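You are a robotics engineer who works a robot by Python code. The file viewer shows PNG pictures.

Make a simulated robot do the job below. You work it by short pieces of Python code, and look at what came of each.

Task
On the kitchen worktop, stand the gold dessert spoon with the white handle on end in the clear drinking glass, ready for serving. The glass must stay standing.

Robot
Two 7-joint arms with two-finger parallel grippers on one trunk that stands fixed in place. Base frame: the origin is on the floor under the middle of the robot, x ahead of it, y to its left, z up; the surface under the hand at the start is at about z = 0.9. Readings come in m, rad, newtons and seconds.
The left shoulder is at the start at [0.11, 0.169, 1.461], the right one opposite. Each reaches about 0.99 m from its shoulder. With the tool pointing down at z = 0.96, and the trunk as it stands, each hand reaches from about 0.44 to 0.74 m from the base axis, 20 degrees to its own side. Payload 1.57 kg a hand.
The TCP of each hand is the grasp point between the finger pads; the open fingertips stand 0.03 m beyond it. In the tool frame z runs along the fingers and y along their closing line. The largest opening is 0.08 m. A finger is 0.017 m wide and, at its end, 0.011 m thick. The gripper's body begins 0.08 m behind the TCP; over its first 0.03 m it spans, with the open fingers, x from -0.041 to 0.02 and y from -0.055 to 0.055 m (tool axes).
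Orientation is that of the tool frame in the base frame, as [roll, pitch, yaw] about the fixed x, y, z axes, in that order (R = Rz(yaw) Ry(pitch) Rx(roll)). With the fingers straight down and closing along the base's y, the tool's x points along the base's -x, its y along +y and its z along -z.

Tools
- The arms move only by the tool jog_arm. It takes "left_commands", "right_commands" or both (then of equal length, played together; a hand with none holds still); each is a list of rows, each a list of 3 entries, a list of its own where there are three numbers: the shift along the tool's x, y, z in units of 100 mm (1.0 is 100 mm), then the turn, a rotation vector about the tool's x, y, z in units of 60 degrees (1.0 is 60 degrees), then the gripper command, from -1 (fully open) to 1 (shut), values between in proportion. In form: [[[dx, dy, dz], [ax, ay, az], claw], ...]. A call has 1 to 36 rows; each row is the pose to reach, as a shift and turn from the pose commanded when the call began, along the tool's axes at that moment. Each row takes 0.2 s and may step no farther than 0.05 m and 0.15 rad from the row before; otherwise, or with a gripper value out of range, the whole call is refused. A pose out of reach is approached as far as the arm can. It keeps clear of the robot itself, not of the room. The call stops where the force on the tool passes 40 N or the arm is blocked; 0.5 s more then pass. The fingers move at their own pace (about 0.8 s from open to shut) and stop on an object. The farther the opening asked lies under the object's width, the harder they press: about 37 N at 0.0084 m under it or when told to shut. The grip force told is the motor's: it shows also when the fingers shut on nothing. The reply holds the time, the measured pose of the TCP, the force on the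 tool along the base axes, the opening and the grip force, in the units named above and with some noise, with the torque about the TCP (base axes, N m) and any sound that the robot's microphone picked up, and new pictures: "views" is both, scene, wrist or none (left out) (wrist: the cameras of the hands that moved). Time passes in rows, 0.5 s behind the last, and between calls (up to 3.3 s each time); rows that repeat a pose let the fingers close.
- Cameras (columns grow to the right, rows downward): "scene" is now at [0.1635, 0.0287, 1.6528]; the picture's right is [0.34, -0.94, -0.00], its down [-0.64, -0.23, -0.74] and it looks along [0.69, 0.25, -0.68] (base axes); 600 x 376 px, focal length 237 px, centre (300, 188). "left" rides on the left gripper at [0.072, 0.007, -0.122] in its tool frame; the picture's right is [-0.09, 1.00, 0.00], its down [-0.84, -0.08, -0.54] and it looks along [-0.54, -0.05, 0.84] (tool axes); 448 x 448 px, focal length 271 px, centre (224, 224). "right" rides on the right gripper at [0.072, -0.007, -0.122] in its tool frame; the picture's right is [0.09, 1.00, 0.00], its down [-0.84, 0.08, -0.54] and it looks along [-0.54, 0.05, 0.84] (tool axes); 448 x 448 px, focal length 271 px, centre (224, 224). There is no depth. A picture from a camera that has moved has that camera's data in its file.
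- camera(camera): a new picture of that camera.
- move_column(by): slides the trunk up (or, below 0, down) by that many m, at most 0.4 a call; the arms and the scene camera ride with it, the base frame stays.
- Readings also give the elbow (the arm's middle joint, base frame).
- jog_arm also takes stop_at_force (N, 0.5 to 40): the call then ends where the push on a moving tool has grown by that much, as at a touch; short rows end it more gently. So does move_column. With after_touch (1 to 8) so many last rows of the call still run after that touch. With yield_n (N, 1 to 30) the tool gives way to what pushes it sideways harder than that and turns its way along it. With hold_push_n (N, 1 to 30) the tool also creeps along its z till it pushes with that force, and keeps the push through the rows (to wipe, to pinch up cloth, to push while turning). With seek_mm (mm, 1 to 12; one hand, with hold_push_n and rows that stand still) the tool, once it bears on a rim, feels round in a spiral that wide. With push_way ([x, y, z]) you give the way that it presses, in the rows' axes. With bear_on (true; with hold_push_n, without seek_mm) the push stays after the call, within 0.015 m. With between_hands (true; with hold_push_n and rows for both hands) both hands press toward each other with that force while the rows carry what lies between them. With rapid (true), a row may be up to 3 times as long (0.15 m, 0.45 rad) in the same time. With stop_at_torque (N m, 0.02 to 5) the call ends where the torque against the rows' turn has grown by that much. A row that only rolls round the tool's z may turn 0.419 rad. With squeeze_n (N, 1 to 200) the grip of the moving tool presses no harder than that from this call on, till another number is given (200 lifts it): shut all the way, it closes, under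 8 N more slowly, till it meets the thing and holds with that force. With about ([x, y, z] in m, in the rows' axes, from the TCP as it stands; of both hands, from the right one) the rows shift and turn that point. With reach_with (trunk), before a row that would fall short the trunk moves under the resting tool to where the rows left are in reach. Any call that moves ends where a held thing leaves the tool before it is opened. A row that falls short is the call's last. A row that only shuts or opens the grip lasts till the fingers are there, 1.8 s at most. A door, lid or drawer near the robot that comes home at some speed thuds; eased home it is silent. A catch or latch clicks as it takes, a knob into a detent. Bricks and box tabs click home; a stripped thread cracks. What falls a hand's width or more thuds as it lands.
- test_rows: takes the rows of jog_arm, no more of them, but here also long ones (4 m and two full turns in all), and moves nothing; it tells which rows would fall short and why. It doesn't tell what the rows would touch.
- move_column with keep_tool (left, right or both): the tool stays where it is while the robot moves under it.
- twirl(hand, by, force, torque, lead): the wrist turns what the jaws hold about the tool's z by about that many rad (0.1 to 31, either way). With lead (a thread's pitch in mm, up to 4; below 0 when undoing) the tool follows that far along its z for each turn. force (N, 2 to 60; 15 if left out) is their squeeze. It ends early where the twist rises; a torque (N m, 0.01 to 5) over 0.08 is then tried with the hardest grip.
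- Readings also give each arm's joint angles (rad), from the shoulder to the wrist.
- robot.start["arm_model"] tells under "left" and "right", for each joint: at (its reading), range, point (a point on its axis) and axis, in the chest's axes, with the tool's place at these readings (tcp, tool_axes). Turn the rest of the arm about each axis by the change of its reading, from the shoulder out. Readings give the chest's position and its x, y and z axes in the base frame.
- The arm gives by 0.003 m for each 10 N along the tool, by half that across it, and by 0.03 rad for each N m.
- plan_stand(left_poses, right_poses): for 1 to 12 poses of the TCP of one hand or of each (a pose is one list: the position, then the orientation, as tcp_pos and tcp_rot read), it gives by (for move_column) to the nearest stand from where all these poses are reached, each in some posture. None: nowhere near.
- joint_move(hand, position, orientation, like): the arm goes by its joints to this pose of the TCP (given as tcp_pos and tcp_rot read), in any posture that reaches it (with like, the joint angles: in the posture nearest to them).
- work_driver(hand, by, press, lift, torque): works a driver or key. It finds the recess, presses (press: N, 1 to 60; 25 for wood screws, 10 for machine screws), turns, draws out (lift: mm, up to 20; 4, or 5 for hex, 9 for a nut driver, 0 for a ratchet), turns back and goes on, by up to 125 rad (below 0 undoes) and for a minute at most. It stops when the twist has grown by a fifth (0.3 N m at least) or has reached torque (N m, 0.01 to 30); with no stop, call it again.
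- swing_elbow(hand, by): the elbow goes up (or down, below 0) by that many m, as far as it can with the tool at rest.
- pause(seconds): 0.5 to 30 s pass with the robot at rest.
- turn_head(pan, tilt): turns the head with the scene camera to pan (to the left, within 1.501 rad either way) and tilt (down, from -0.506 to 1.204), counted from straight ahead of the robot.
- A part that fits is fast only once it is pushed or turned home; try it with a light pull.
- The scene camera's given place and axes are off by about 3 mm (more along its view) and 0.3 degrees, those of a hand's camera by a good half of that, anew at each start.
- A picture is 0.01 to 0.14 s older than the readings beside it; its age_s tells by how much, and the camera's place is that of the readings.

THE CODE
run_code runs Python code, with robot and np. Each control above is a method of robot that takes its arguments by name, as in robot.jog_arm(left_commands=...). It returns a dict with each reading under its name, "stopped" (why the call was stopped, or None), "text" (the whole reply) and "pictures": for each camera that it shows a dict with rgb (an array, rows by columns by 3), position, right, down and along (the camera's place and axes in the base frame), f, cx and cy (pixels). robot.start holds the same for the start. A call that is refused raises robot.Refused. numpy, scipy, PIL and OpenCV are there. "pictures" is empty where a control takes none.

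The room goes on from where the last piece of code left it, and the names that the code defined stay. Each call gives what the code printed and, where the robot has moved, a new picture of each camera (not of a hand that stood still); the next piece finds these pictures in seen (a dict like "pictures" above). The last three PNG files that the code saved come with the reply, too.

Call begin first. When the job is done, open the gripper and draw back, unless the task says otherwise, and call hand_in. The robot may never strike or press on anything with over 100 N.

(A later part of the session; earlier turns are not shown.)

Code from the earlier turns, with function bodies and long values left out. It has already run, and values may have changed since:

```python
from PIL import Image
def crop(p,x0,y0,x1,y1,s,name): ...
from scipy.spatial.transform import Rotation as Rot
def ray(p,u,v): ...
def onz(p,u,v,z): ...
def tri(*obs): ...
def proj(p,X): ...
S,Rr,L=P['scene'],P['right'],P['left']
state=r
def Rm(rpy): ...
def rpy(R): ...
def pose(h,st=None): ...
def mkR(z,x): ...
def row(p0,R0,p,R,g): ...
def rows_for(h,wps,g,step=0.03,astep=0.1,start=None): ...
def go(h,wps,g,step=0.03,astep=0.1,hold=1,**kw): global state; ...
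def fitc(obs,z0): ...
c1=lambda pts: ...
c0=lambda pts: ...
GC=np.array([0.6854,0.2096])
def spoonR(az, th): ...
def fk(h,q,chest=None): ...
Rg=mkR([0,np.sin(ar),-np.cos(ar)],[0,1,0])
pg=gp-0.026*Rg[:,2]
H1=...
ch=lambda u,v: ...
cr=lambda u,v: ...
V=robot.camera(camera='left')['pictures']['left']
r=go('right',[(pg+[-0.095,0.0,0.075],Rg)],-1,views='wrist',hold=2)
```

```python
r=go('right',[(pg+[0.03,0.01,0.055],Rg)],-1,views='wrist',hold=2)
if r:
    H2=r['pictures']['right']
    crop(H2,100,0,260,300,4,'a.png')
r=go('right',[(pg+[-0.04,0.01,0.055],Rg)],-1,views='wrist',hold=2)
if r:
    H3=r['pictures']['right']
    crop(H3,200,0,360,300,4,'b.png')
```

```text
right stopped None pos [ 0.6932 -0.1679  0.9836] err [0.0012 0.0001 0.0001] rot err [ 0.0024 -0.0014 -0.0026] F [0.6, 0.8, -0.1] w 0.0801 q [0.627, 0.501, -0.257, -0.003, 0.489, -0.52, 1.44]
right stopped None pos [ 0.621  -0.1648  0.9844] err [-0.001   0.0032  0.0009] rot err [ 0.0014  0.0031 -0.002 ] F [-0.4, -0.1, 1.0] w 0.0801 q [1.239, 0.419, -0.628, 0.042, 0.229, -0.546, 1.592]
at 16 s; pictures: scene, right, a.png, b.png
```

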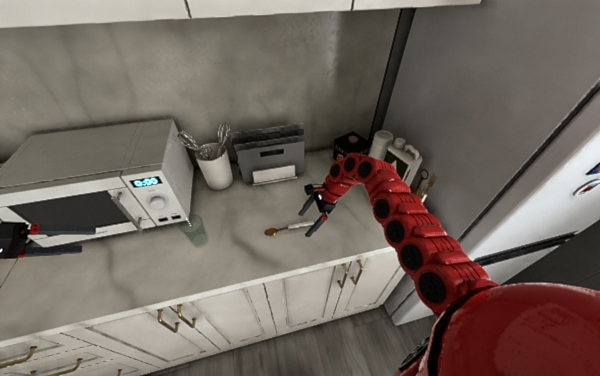

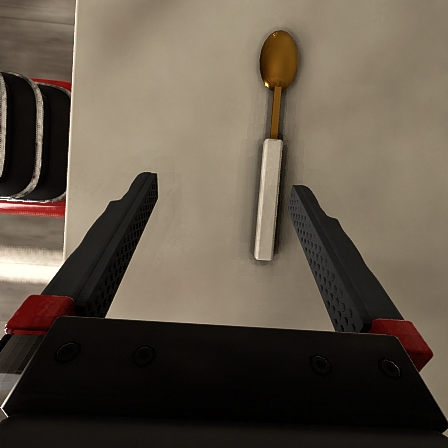

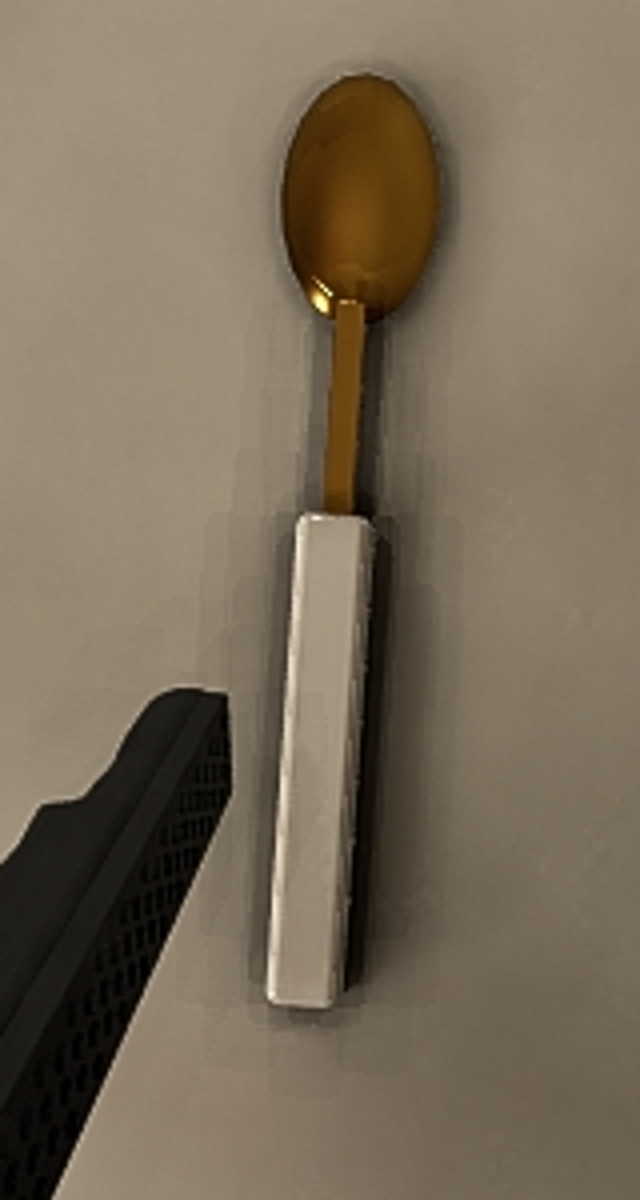

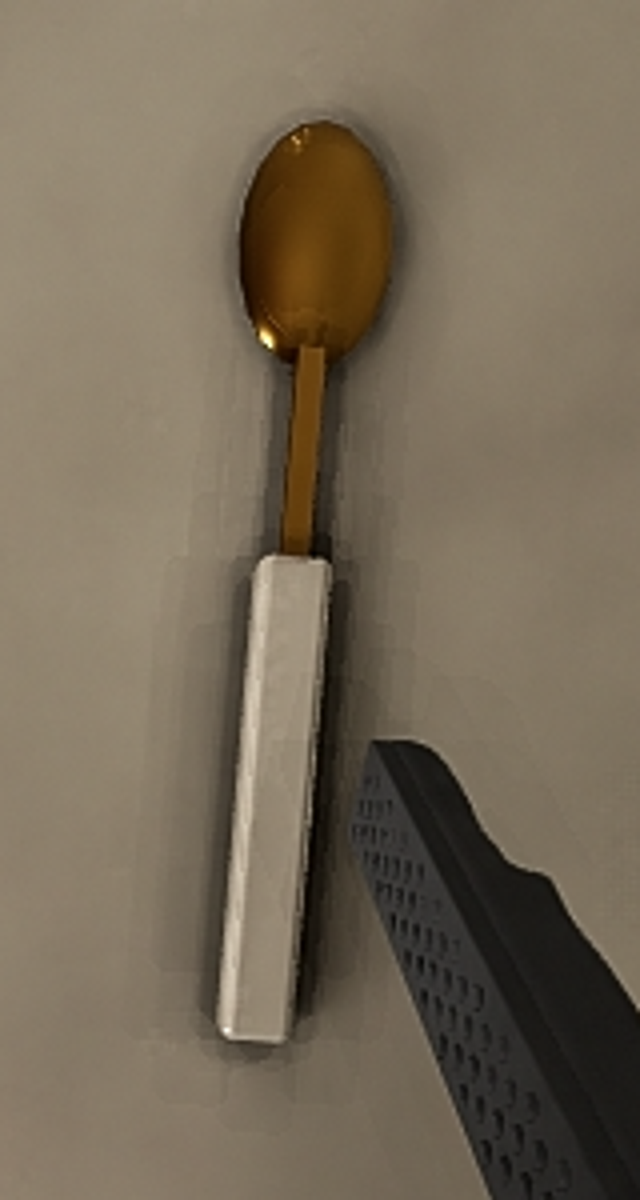

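```python
c2=lambda u,v:(H2,100+u/4,v/4)
c3=lambda u,v:(H3,200+u/4,v/4)
print('tip',tri(c2(364,73),c3(321,121),ch(347,149)))
print('neckbowl',tri(c2(350,300),c3(311,348),ch(341,285)))
print('neck',tri(c2(333,516),c3(296,557),ch(330,413)))
print('end',tri(c2(300,1005),c3(259,1041),ch(307,707)))
print('bowl l',tri(c2(281,200),c3(238,245)),'r',tri(c2(441,195),c3(396,240)))
```

```text
tip (array([ 0.6587, -0.015 ,  0.9019]), [0.0007, 0.0005, 0.0012])
neckbowl (array([ 0.6599, -0.0612,  0.9063]), [0.0004, 0.0005, 0.0007])
neck (array([ 0.6598, -0.1036,  0.9093]), [0.0005, 0.0004, 0.0008])
end (array([ 0.6602, -0.2001,  0.911 ]), [0.0006, 0.0005, 0.001])
bowl l (array([ 0.6447, -0.0404,  0.901 ]), [0.0001, 0.0001]) r (array([ 0.6764, -0.037 ,  0.9025]), [0.0001, 0.0001])
at 16 s; pictures: none, as the robot has not moved
```

```python
r=go('right',[([0.660,-0.180,0.975],Rg),([0.660,-0.180,0.952],Rg)],0.0,step=0.015,views='wrist',hold=2)
H4=r['pictures']['right']
p,R=pose('right')
for X in ([0.660,-0.168,0.91],p+0.03*R[:,2]): print(proj(H4,X))
crop(H4,140,100,310,310,4,'a.png')
```

```text
right stopped None pos [ 0.6598 -0.1834  0.9521] err [-0.0002 -0.0034  0.0001] rot err [ 0.0034  0.0031 -0.001 ] F [0.4, 0.0, 0.7] w 0.04 q [0.874, 0.424, -0.391, 0.056, 0.316, -0.546, 1.471]
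[222.5869 193.2248]
[223.1474 192.0341]
at 17 s; pictures: scene, right, a.png
```

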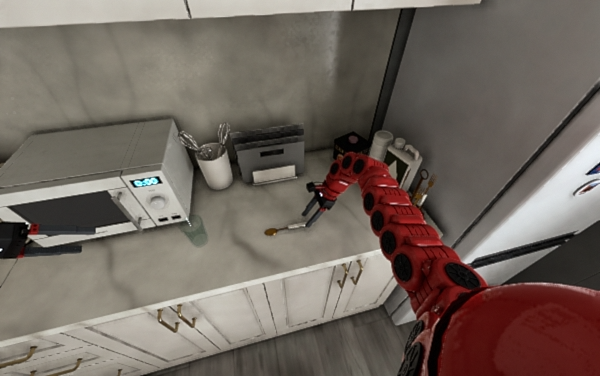

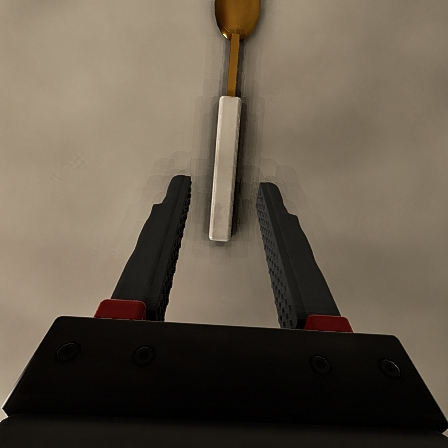

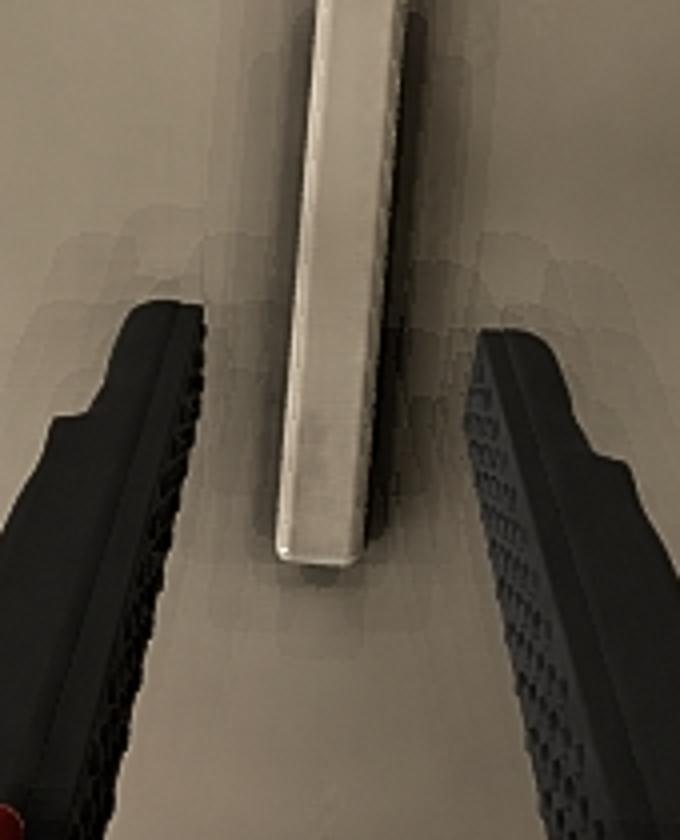

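```python
r=go('right',[([0.660,-0.180,0.938],Rg)],0.0,step=0.007,stop_at_force=4,hold=0)
r=go('right',[([0.660,-0.180,0.926],Rg)],0.0,step=0.001,stop_at_force=2.5,hold=0,views='wrist')
print(r['text'])
```

```text
right stopped None pos [ 0.6613 -0.1799  0.9375] err [ 0.0013  0.0001 -0.0005] rot err [-0.0016 -0.0031  0.0094] F [-0.4, -0.3, -0.3] w 0.04 q [0.857, 0.421, -0.38, 0.049, 0.309, -0.532, 1.447]
right stopped stopped in row 11 (right hand): the force on the tool changed by as much as was asked; the commanded pose now lies on the row's line, as far along as the tool got pos [ 0.6595 -0.1811  0.9298] err [-0.0005 -0.0011  0.0038] rot err [-0.0026 -0.004  -0.0001] F [0.4, 0.4, 1.1] w 0.0398 q [0.848, 0.419, -0.374, 0.047, 0.307, -0.527, 1.442]
time_s: 21.1
left_tcp_pos: [0.5995, 0.4416, 1.13]
left_tcp_rot: [-2.37, 0.226, -2.929]
left_ft_force: [-0.1, 0.3, 0.2]
left_moment: [0.0, 0.0, 0.05]
left_gripper_width: 0.0799
left_grip_force: 0.0
left_joint angles: [1.29, 0.571, -0.281, -0.009, 0.869, -0.611, -0.461]
left_elbow: [0.3531, 0.5049, 1.3277]
right_tcp_pos: [0.6595, -0.1811, 0.9298]
right_tcp_rot: [3.137, -0.521, 1.573]
right_ft_force: [0.4, 0.4, 1.1]
right_moment: [0.05, -0.03, 0.0]
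right_gripper_width: 0.0398
right_grip_force: 0.1
right_joint angles: [0.848, 0.419, -0.374, 0.047, 0.307, -0.527, 1.442]
right_elbow: [0.4642, -0.3053, 1.1978]
right joints allow a turn about the tool's z of: [1.92, -4.363]
trunk travel left (down, up): [-0.759, 0.131]
chest position: [0.0046, 0.001, 1.3598]
chest axes: [[1.0, -0.0001, -0.003], [0.0001, 1.0, -0.0007], [0.003, 0.0007, 1.0]]
head pan, tilt: [-0.25, 0.799]
stopped in row 11 (right hand): the force on the tool changed by as much as was asked; the commanded pose now lies on the row's line, as far along as the tool got
at 21 s; pictures: scene, right
```

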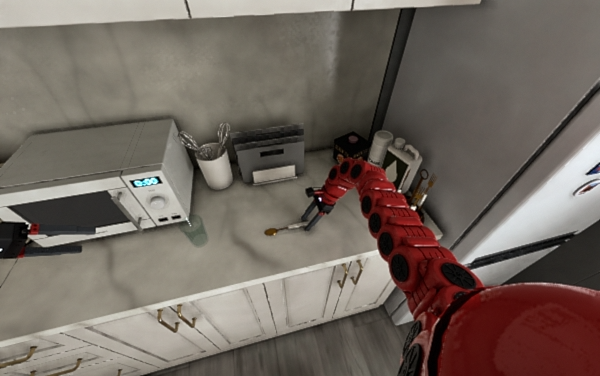

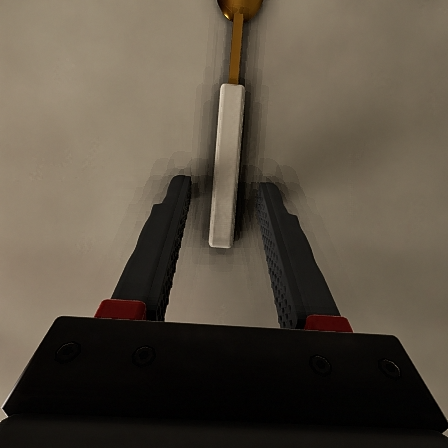

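```python
def rel(h,d,g,n=1,hold=1,**kw):
    global state
    p,R=pose(h)
    rows=[row(p,R,p+np.array(d)*(i+1)/n,R,g) for i in range(n)]
    rows+=[rows[-1]]*hold
    r=robot.jog_arm(**{h+'_commands':rows},**kw); state=r
    print(h,'stopped',r['stopped'],'pos',r[h+'_tcp_pos'],'rot',r[h+'_tcp_rot'],'F',r[h+'_ft_force'],'w',r[h+'_gripper_width'],'grip',r[h+'_grip_force'])
    for l in r['text'].split('\n'):
        if 'sound' in l.lower() or 'heard' in l.lower(): print(l)
    return r
r=rel('right',[0,0,0.001],0.0,hold=0)
r=rel('right',[0,0,0],1.0,hold=6,squeeze_n=25,views='wrist')
K0=r['pictures']['right']; pG,RG=pose('right')
crop(K0,140,0,310,280,3,'a.png')
```

```text
right stopped None pos [0.6588, -0.1806, 0.9311] rot [3.137, -0.521, 1.573] F [-0.3, -0.5, 0.5] w 0.0398 grip 0.0
right stopped None pos [0.6587, -0.1809, 0.9315] rot [-3.141, -0.519, 1.569] F [0.2, -0.1, -0.4] w 0.0141 grip 20.9
at 25 s; pictures: scene, right, a.png
```

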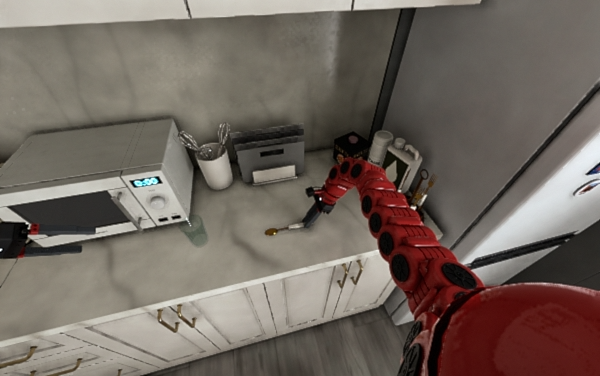

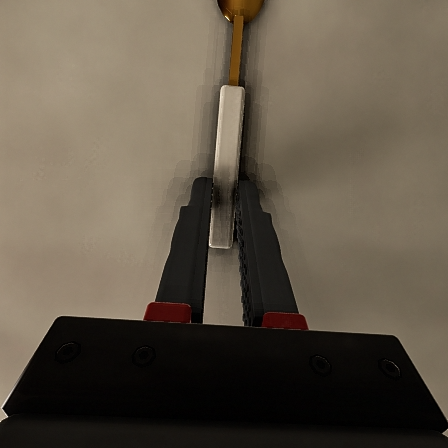

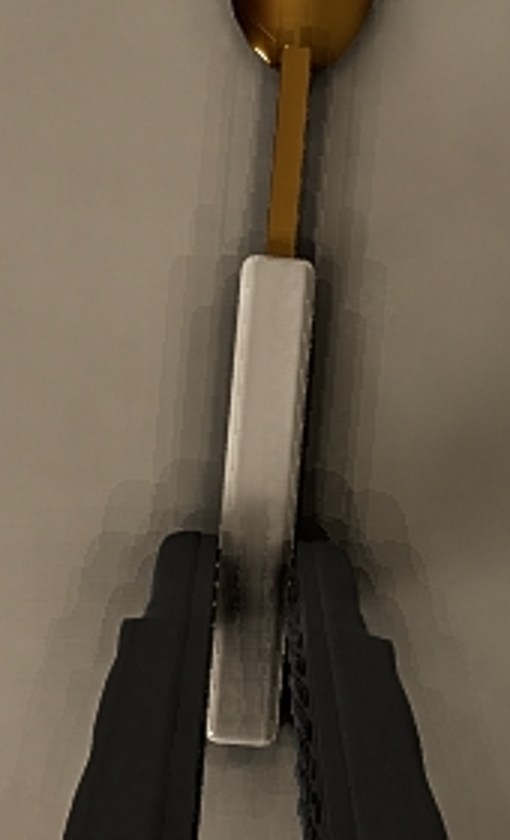

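```python
tip_t=RG.T@(np.array([0.6587,-0.015,0.903])-pG)
end_t=RG.T@(np.array([0.659,-0.200,0.905])-pG)
print(tip_t,end_t)
r=rel('right',[0,0,0.04],1.0,n=6,hold=2,views='wrist')
K1=r['pictures']['right']
Image.fromarray(np.hstack([K0['rgb'][0:280,160:290],K1['rgb'][0:280,160:290]])).resize((780,840),Image.BICUBIC).save('a.png')
V=robot.camera(camera='left')['pictures']['left']
p,R=pose('right')
print(proj(V,p+R@tip_t),proj(V,p+R@end_t))
crop(V,20,0,150,100,7,'b.png')
```

```text
[ 0.1299 -0.0002  0.107 ] [-0.0297  0.0003  0.0135]
right stopped None pos [0.6594, -0.1795, 0.9713] rot [-3.141, -0.518, 1.569] F [0.7, 0.3, -0.9] w 0.0141 grip 20.5
[104.7055  57.4797] [56.0975 42.3546]
at 27 s; pictures: scene, right, a.png, b.png
```

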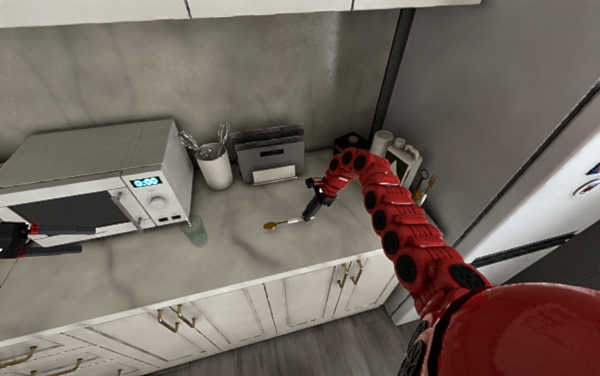

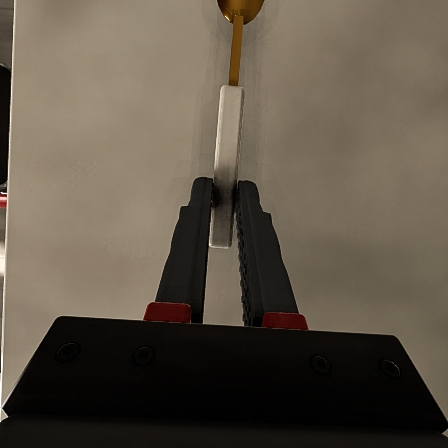

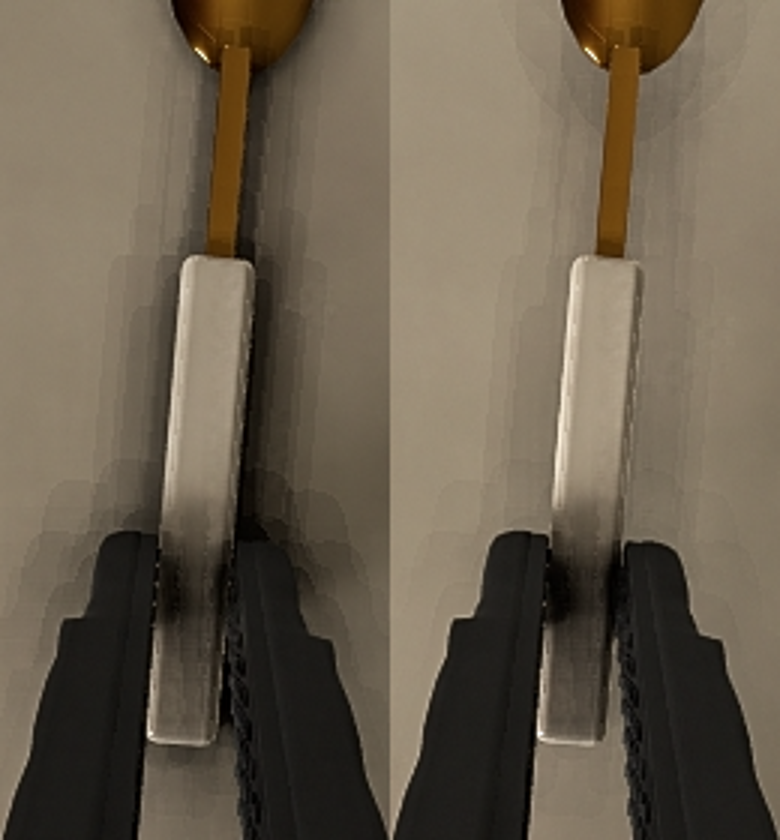

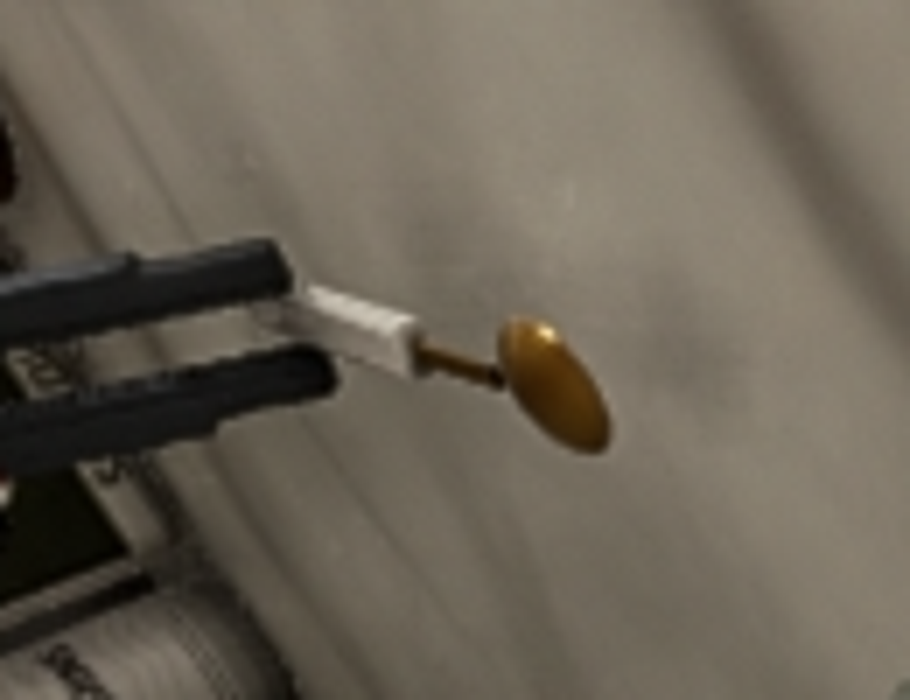

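```python
def sp(az,th,o,tz,dxy=(0,0)):
    R=spoonR(np.radians(az),np.radians(th))@Rg
    d=np.array([np.cos(np.radians(az)),np.sin(np.radians(az))])
    return np.array([*(GC+o*d+np.array(dxy)),tz])-R@tip_t,R
p0,R0=pose('right')
for az in (45,55,65,75):
    w=[(np.array([0.67,-0.17,1.08]),Rg),sp(az,72,0,1.035,(0,-0.12)),sp(az,75,-0.008,1.03),sp(az,75,-0.012,0.96),sp(az,75,-0.016,0.905),sp(az,60,-0.02,0.905)]
    w.append((w[-1][0]-0.08*w[-1][1][:,2],w[-1][1]))
    t=robot.test_rows(right_commands=[row(p0,R0,p,R,1) for p,R in w])
    print(az,t['text'])
    rows=rows_for('right',w[:3],1,0.04,0.1)
    print(len(rows),robot.test_rows(right_commands=rows)['text'])
    tp=np.array([p0+R0@(np.array(x[0])*0.1)+R0@Rot.from_rotvec(np.array(x[1])*np.pi/3).as_matrix()@tip_t for x in rows])
    if az==55: print(tp)
```

```text
45 every row is in reach
32 every row is in reach
55 every row is in reach
33 every row is in reach
[[ 0.6629 -0.0104  0.9792]
 [ 0.6663 -0.0072  1.0157]
 [ 0.6698 -0.004   1.0523]
 [ 0.6596  0.0054  1.0535]
 [ 0.6497  0.0139  1.0541]
 [ 0.6403  0.0214  1.0541]
 [ 0.6314  0.0281  1.0536]
 [ 0.6231  0.0339  1.0526]
 [ 0.6155  0.0389  1.0512]
 [ 0.6087  0.0431  1.0495]
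 [ 0.6028  0.0467  1.0474]
 [ 0.5979  0.0496  1.0451]
 [ 0.5939  0.052   1.0426]
 [ 0.5909  0.0538  1.04  ]
 [ 0.5891  0.0553  1.0374]
 [ 0.5884  0.0565  1.0348]
 [ 0.5887  0.0574  1.0323]
 [ 0.5903  0.0582  1.0299]
 [ 0.5929  0.059   1.0278]
 [ 0.5967  0.0598  1.0259]
 [ 0.6016  0.0608  1.0245]
 [ 0.6075  0.0619  1.0234]
 [ 0.6144  0.0635  1.0228]
 [ 0.6223  0.0654  1.0227]
 [ 0.6311  0.0678  1.0232]
 [ 0.6407  0.0707  1.0242]
 [ 0.651   0.0744  1.0259]
 [ 0.6619  0.0787  1.0283]
 [ 0.6734  0.0837  1.0313]
 [ 0.6854  0.0896  1.035 ]
 [ 0.6839  0.1274  1.0333]
 [ 0.6823  0.1652  1.0316]
 [ 0.6808  0.203   1.03  ]]
65 every row is in reach
34 every row is in reach
75 right hand would fall short: row 6 (row 6: the arm can't take that pose from this posture; short by 0.004 m and 0.017 rad; another posture of the arm reaches the last pose; with reach_with the robot looks for a place from which the rows are in reach)
36 every row is in reach
at 27 s; pictures: scene
```

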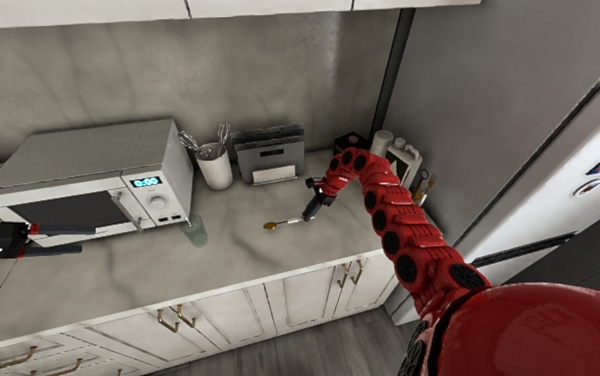

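```python
AZ=58
r=go('right',[(np.array([0.67,-0.17,1.08]),Rg)],1,step=0.02,hold=0)
r=go('right',[sp(AZ,72,0,1.035,(0,-0.12))],1,step=0.03,astep=0.085,hold=2,views='wrist')
K2=r['pictures']['right']
V=robot.camera(camera='left')['pictures']['left']
p,R=pose('right')
print(p+R@tip_t,proj(V,p+R@tip_t),proj(V,p+R@end_t))
crop(V,0,20,260,220,4,'b.png')
r2=robot.turn_head(pan=0.25,tilt=0.8); state=r2
```

```text
right stopped stopped in row 5 (right hand): the held thing left the tool; the commanded pose is now the measured one pos [ 0.6656 -0.1761  1.0295] err [-0.0044 -0.0061 -0.0505] rot err [-0.0036  0.0022  0.0005] F [0.4, 0.1, -0.3] w 0.0006 q [0.962, 0.527, -0.464, 0.009, 0.529, -0.541, 1.564]
heard: thud
right stopped None pos [0.6965 0.1124 1.1994] err [-0.0019  0.0015 -0.0021] rot err [-0.0084 -0.0041  0.0002] F [0.2, 0.0, -0.1] w 0.0006 q [0.438, 0.429, -0.536, 0.255, 0.063, -0.595, -0.454]
[0.6842 0.0897 1.0331] [ 97.8819 108.7407] [  7.8435 202.8935]
at 37 s; pictures: scene, right, b.png
```

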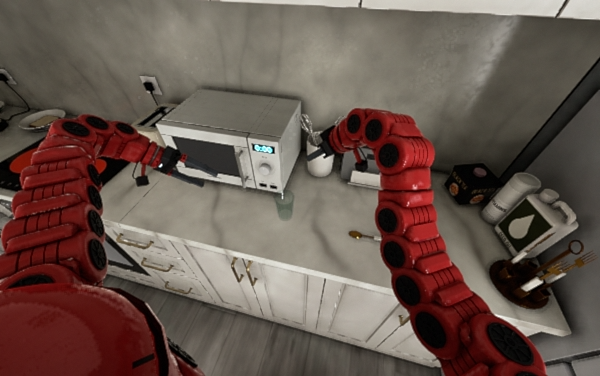

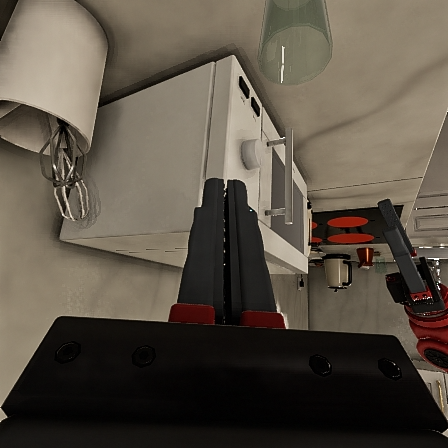

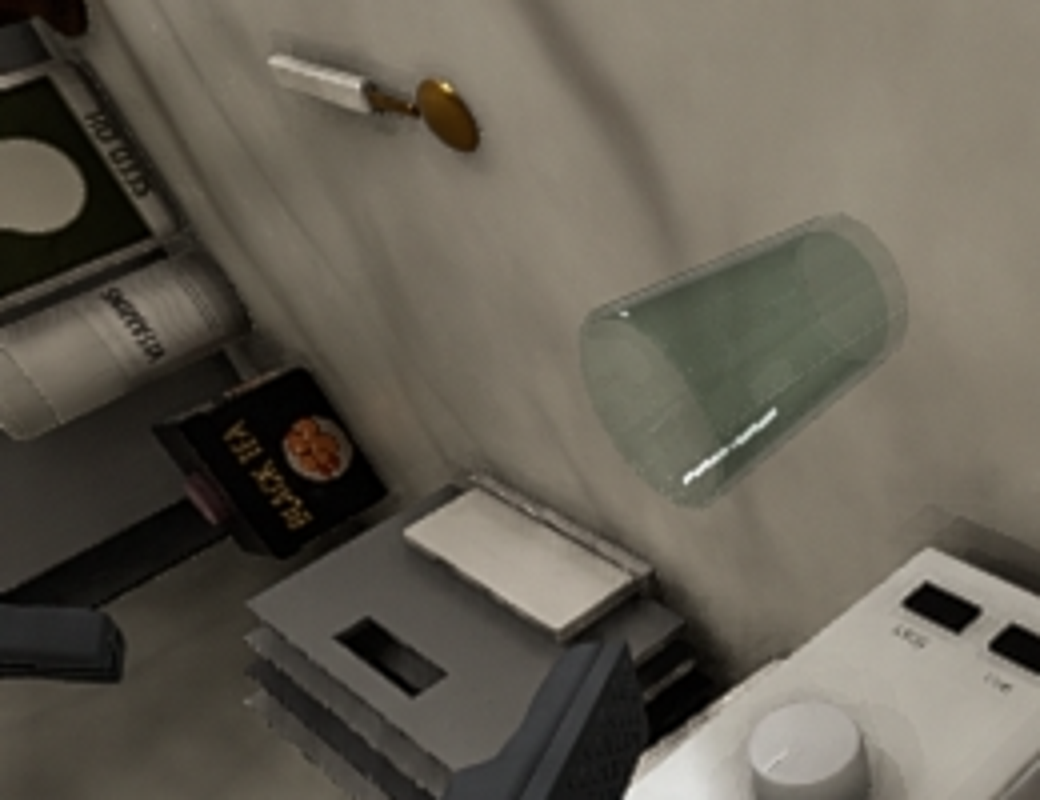

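```python
Image.fromarray(np.hstack([K0['rgb'][160:260,190:260],K1['rgb'][160:260,190:260]])).resize((1260,900),Image.BICUBIC).save('a.png')
class Stop(Exception): pass
def go2(*a,**k):
    r=go(*a,**k)
    if r is None or r['stopped']: raise Stop(str(r and r['stopped']))
    return r
p0,R0=pose('right')
def setup(a,L=0.145):
    ar=np.radians(a)
    Rg_=mkR([0,np.sin(ar),-np.cos(ar)],[0,1,0])
    pg_=np.array([0.66,-0.015-L,0.905])-0.026*Rg_[:,2]
    return Rg_,pg_,Rg_.T@(np.array([0.66,-0.015,0.903])-pg_)
def sp2(Rg_,tt,az,th,o,tz,dxy=(0,0)):
    R=spoonR(np.radians(az),np.radians(th))@Rg_
    d=np.array([np.cos(np.radians(az)),np.sin(np.radians(az))])
    return np.array([*(GC+o*d+np.array(dxy)),tz])-R@tt,R
for a in (0,10):
    Rg_,pg_,tt=setup(a)
    for az in (45,60,75,90):
        w=[sp2(Rg_,tt,az,72,0,1.03,(0,-0.08)),sp2(Rg_,tt,az,72,-0.008,1.03),sp2(Rg_,tt,az,75,-0.012,0.96),sp2(Rg_,tt,az,75,-0.016,0.905),sp2(Rg_,tt,az,60,-0.02,0.905)]
        w.append((w[-1][0]-0.06*w[-1][1][:,2],w[-1][1]))
        print(a,az,robot.test_rows(right_commands=[row(p0,R0,p,R,1) for p,R in w])['text'])
```

```text
0 45 every row is in reach
0 60 every row is in reach
0 75 every row is in reach
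0 90 every row is in reach
10 45 every row is in reach
10 60 every row is in reach
10 75 every row is in reach
10 90 every row is in reach
at 37 s; pictures: scene, a.png
```

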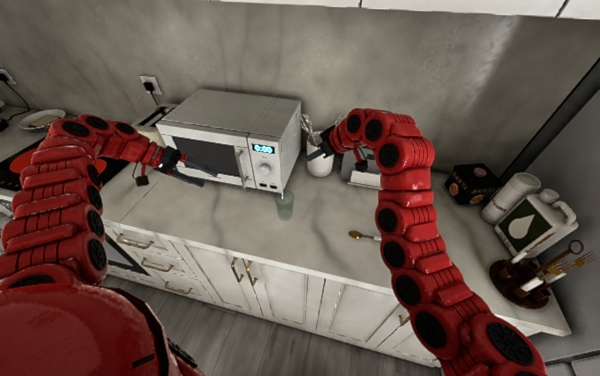

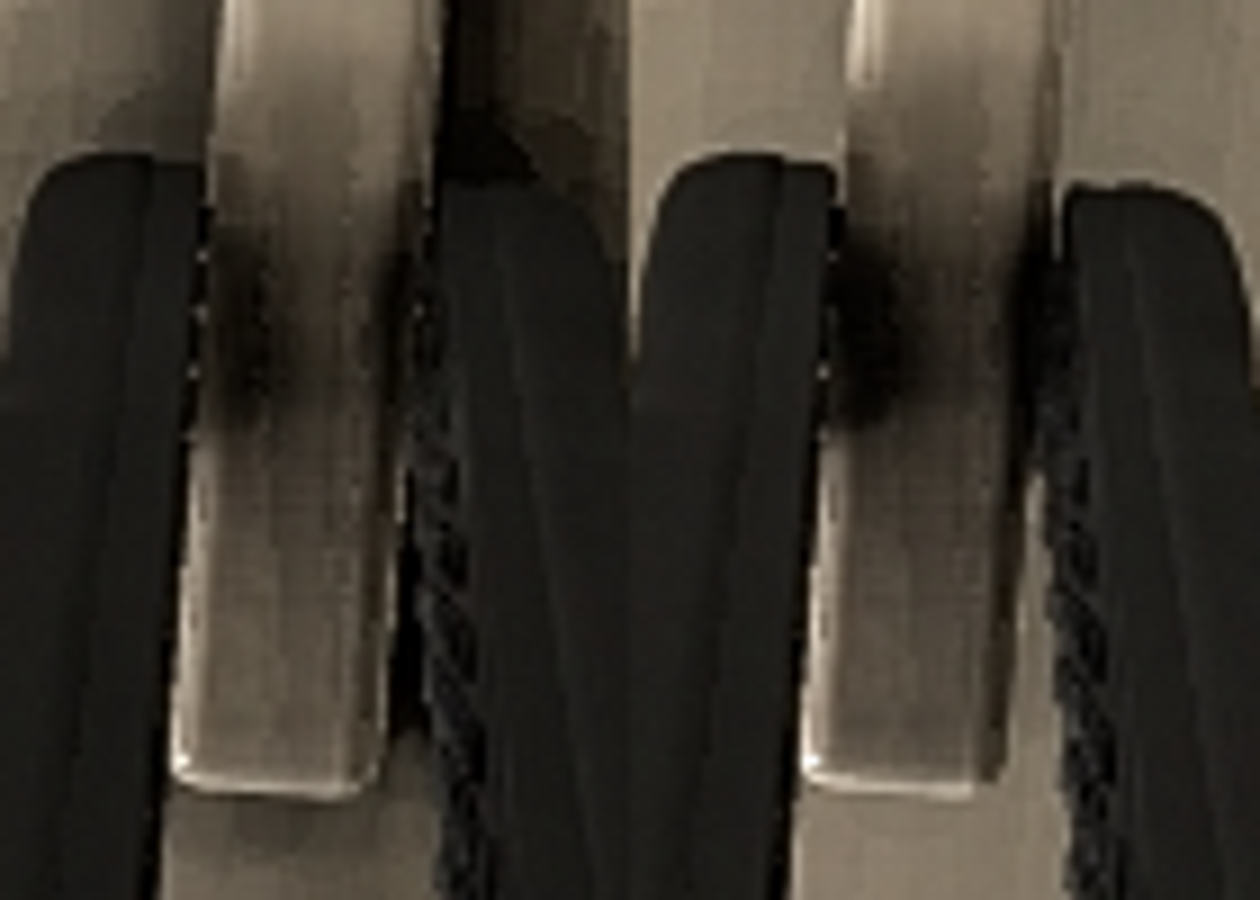

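```python
Rg0=mkR([0,0,-1],[0,1,0])
r=go2('right',[(np.array([0.66,-0.15,1.05]),Rg0)],0.0,step=0.03,astep=0.09,hold=2,views='wrist')
H5=r['pictures']['right']
crop(H5,130,30,330,330,3,'a.png')
r2=robot.turn_head(pan=-0.1,tilt=0.8); state=r2
```

```text
NOT MOVED right hand would fall short: row 18, 19, 20, 21, 22, 23, 24, 25, 26, 27, 28, 29, 30 (row 18: joint 3, 6 at its end (1 is at the shoulder); short by 0.005 m and 0.052 rad; another posture of the arm reaches the last pose; with reach_with the robot looks for a place from which the rows are in reach)
Traceback (most recent call last):
  File "code23", line 3, in <module>
    r=go2('right',[(np.array([0.66,-0.15,1.05]),Rg0)],0.0,step=0.03,astep=0.09,hold=2,views='wrist')
  File "code22", line 6, in go2
    if r is None or r['stopped']: raise Stop(str(r and r['stopped']))
                                  ^^^^^^^^^^^^^^^^^^^^^^^^^^^^^^^^^^^
Stop: None
at 37 s; pictures: scene
```

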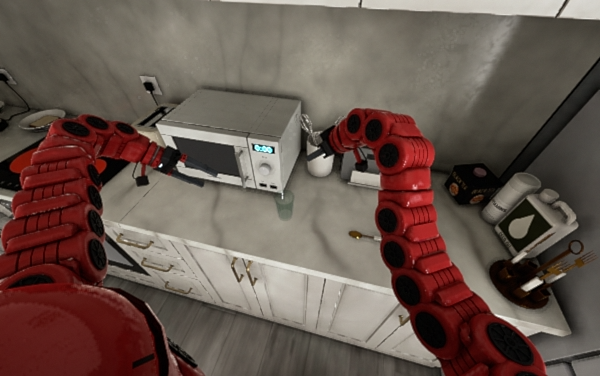

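```python
p0,R0=pose('right')
def mid(Ra,Rb,f): return Ra@Rot.from_rotvec(Rot.from_matrix(Ra.T@Rb).as_rotvec()*f).as_matrix()
for xm in (0.69,0.705,0.72):
  for zm in (1.08,1.12):
    w=[(np.array([xm,-0.03,zm]),mid(R0,Rg0,0.55)),(np.array([0.665,-0.15,1.04]),Rg0)]
    rows=rows_for('right',w,0,0.03,0.09)
    print(xm,zm,len(rows),robot.test_rows(right_commands=rows)['text'][:200])
```

```text
0.69 1.08 31 every row is in reach
0.69 1.12 31 every row is in reach
0.705 1.08 31 every row is in reach
0.705 1.12 31 every row is in reach
0.72 1.08 31 every row is in reach
0.72 1.12 31 every row is in reach
at 37 s; pictures: scene
```

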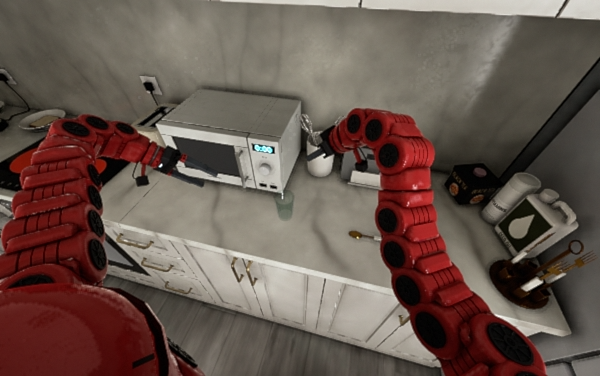

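```python
w=[(np.array([0.70,-0.03,1.11]),mid(R0,Rg0,0.55)),(np.array([0.665,-0.15,1.04]),Rg0)]
r=go2('right',w,0.0,step=0.03,astep=0.09,hold=2,views='wrist')
H5=r['pictures']['right']
crop(H5,130,0,330,330,3,'a.png')
r2=robot.turn_head(pan=0.05,tilt=0.8); state=r2
```

```text
right stopped None pos [ 0.6646 -0.1503  1.0395] err [-0.0004 -0.0003 -0.0005] rot err [-0.004  -0.0056 -0.0028] F [-0.2, 0.5, -0.4] w 0.0397 q [0.709, 0.435, -0.532, 0.168, -0.272, -0.696, 1.777]
at 45 s; pictures: scene, right, a.png
```

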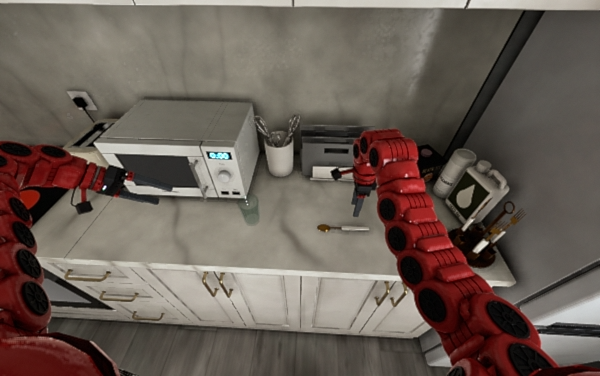

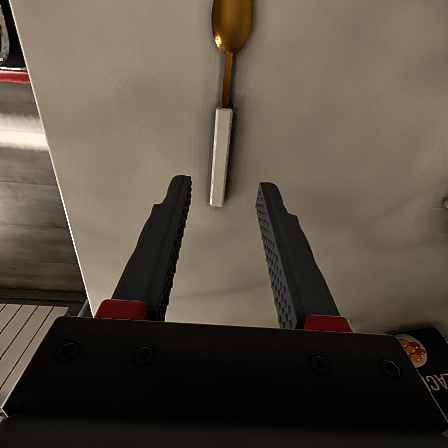

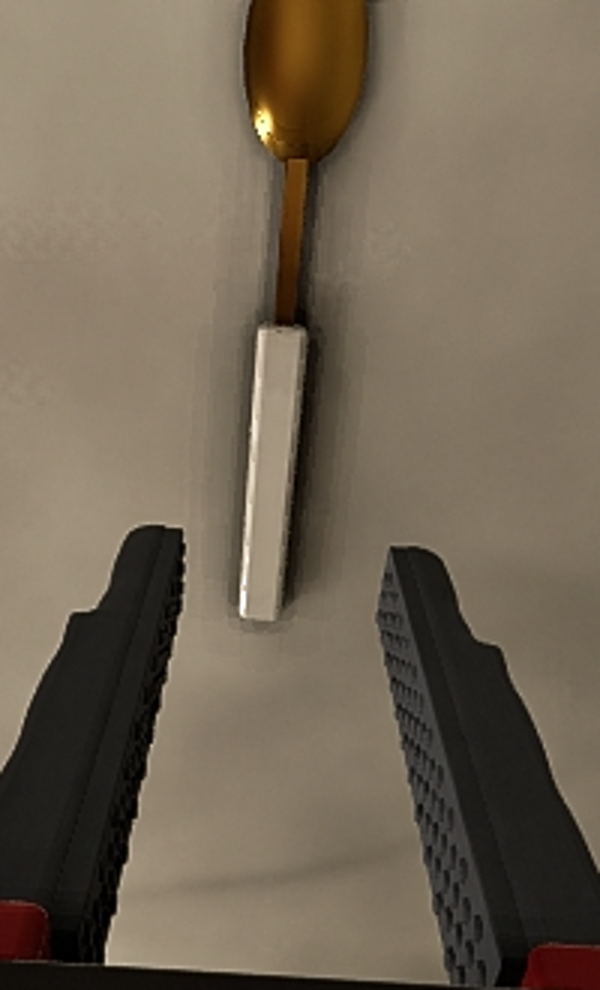

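```python
c5=lambda u,v:(H5,130+u/3,v/3)
A=onz(*c5(283,325),0.910);B=onz(*c5(260,619),0.910);print(A,B,np.linalg.norm(A-B),onz(*c5(298,160),0.907))
s=(A-B)/np.linalg.norm(A-B)
Rg1=mkR([0,0,-1],s)
gp=B+s*0.041
print(gp,np.degrees(np.arctan2(s[0],s[1])))
r=go2('right',[(np.array([gp[0],gp[1],0.95]),Rg1)],0.0,step=0.015,hold=3,views='wrist')
H6=r['pictures']['right']
crop(H6,140,0,310,280,4,'a.png')
p,R=pose('right')
print([ (proj(H6,X)-[140,0])*4 for X in (A,B,gp,p+0.03*R[:,2],p+0.04*R[:,2])])
```

```text
[ 0.6636 -0.1201  0.91  ] [ 0.6641 -0.2175  0.91  ] 0.0973627795791929 [ 0.6639 -0.0797  0.907 ]
[ 0.6639 -0.1765  0.91  ] -0.3419321419615867
right stopped None pos [ 0.6645 -0.1754  0.951 ] err [0.0006 0.0011 0.001 ] rot err [0.005  0.0046 0.0002] F [-0.6, -0.2, -0.1] w 0.0397 q [0.829, 0.496, -0.541, 0.007, -0.07, -0.518, 1.819]
[array([365.9806, 348.0217]), array([308.9098, 935.7968]), array([328.8547, 730.3828]), array([331.9725, 752.4152]), array([332.1457, 725.8482])]
at 47 s; pictures: scene, right, a.png
```

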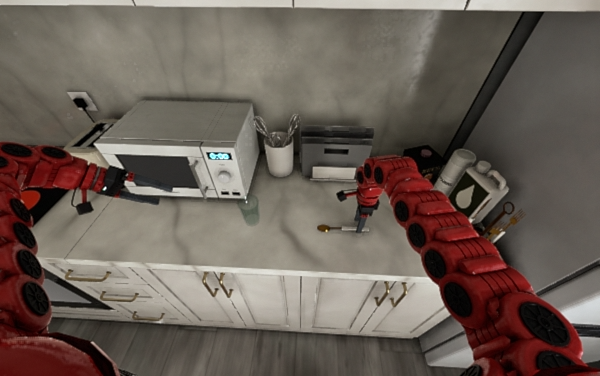

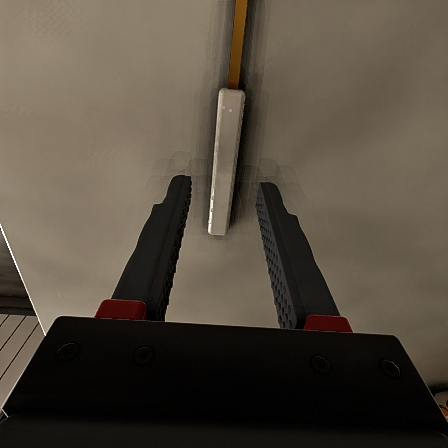

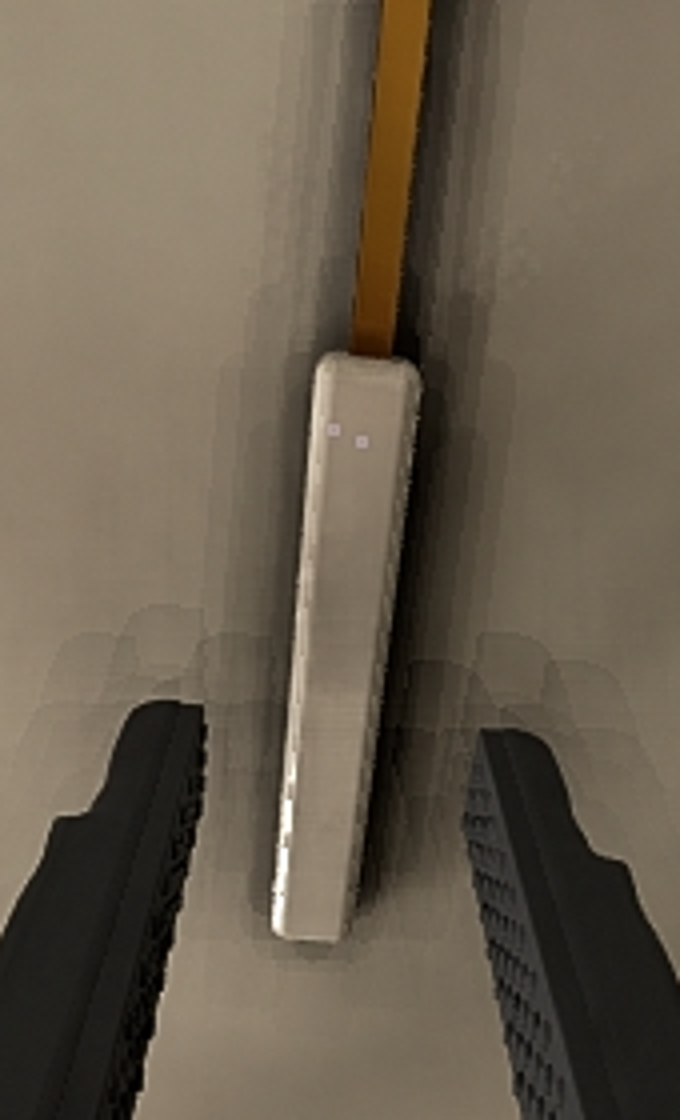

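```python
r=go2('right',[(np.array([gp[0],gp[1],0.937]),Rg1)],0.0,step=0.007,stop_at_force=4,hold=0)
r=rel('right',[0,0,-0.011],0.0,n=11,stop_at_force=2.5,hold=0)
if not r['stopped']: raise Stop('no touch')
r=rel('right',[0,0,0.0004],0.0,hold=1)
r=rel('right',[0,0,0],1.0,hold=7,squeeze_n=35,views='wrist')
K0=r['pictures']['right']; pG,RG=pose('right')
crop(K0,160,0,290,280,4,'a.png')
```

```text
right stopped None pos [ 0.6649 -0.1763  0.937 ] err [0.001  0.0002 0.    ] rot err [0.005  0.0046 0.0002] F [-0.7, 0.3, 0.5] w 0.0397 q [0.813, 0.492, -0.529, -0.003, -0.079, -0.503, 1.812]
right stopped stopped in row 10 (right hand): the force on the tool changed by as much as was asked; the commanded pose now lies on the row's line, as far along as the tool got pos [0.664, -0.1772, 0.9308] rot [-3.141, -0.002, 1.577] F [-0.4, -0.6, 1.1] w 0.0394 grip 0.0
right stopped None pos [0.6635, -0.1774, 0.9308] rot [-3.141, -0.002, 1.577] F [0.2, -0.9, -0.2] w 0.0396 grip 0.6
right stopped None pos [0.6642, -0.1765, 0.9308] rot [-3.139, -0.002, 1.577] F [-1.0, -0.2, 0.3] w 0.0135 grip 37.2
at 53 s; pictures: scene, right, a.png
```

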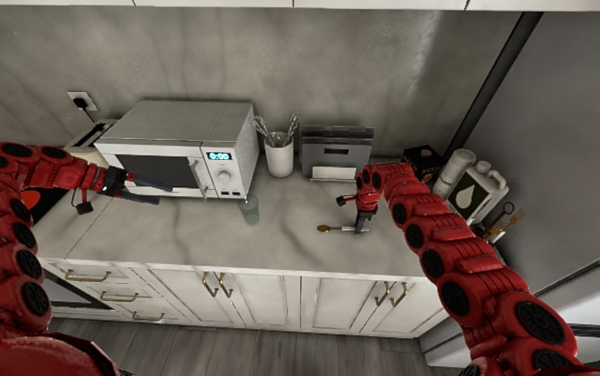

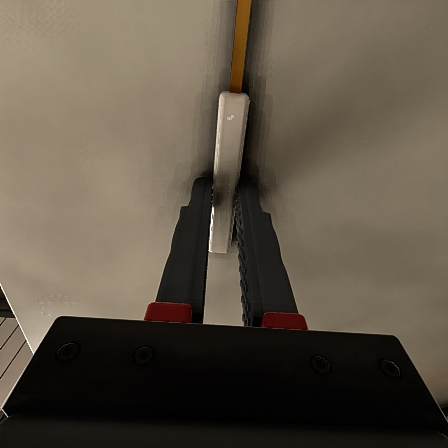

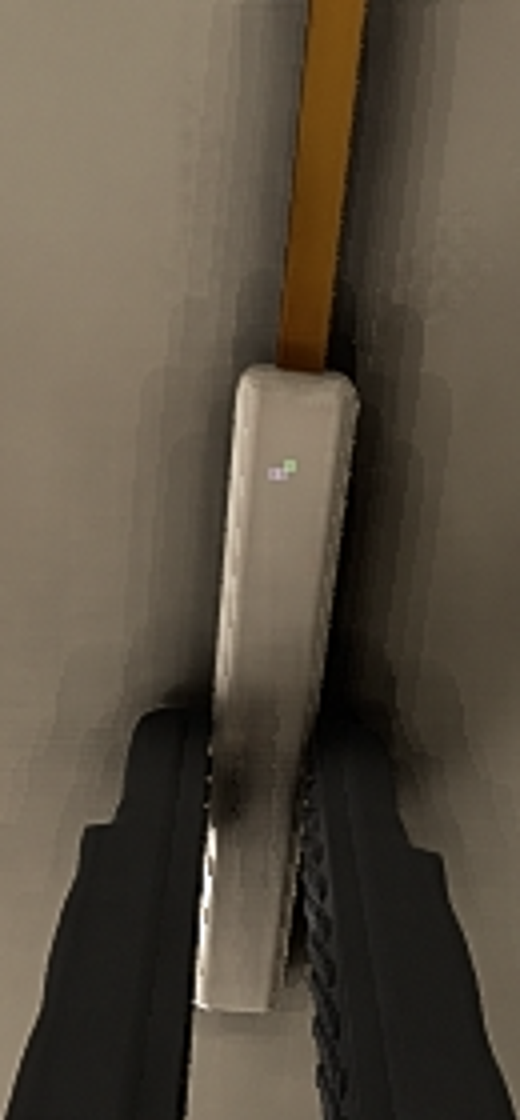

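```python
tip_w=A+s*0.0886; tip_w[2]=0.903
end_w=B.copy(); end_w[2]=0.905
tip_t=RG.T@(tip_w-pG); end_t=RG.T@(end_w-pG); print(tip_t,end_t)
r=rel('right',[0,0,0.015],1.0,n=5,hold=2,views='wrist')
K1=r['pictures']['right']
r=robot.pause(seconds=8); state=r; print(r['stopped'],r['right_ft_force'],r['right_gripper_width'],r['right_grip_force'])
K2=robot.camera(camera='right')['pictures']['right']
Image.fromarray(np.hstack([k['rgb'][0:280,180:270] for k in (K0,K1,K2)])).resize((270*4,280*4),Image.BICUBIC).save('a.png')
V=robot.camera(camera='left')['pictures']['left']
crop(V,20,0,150,100,7,'b.png')
```

```text
[ 0.1449 -0.0002  0.0281] [-0.041  -0.0003  0.0257]
right stopped None pos [0.6651, -0.1754, 0.9457] rot [-3.139, 0.0, 1.577] F [0.2, 0.5, -0.6] w 0.0135 grip 36.4
None [-0.3, 1.1, -0.7] 0.0135 37.4
at 62 s; pictures: scene, right, a.png, b.png
```

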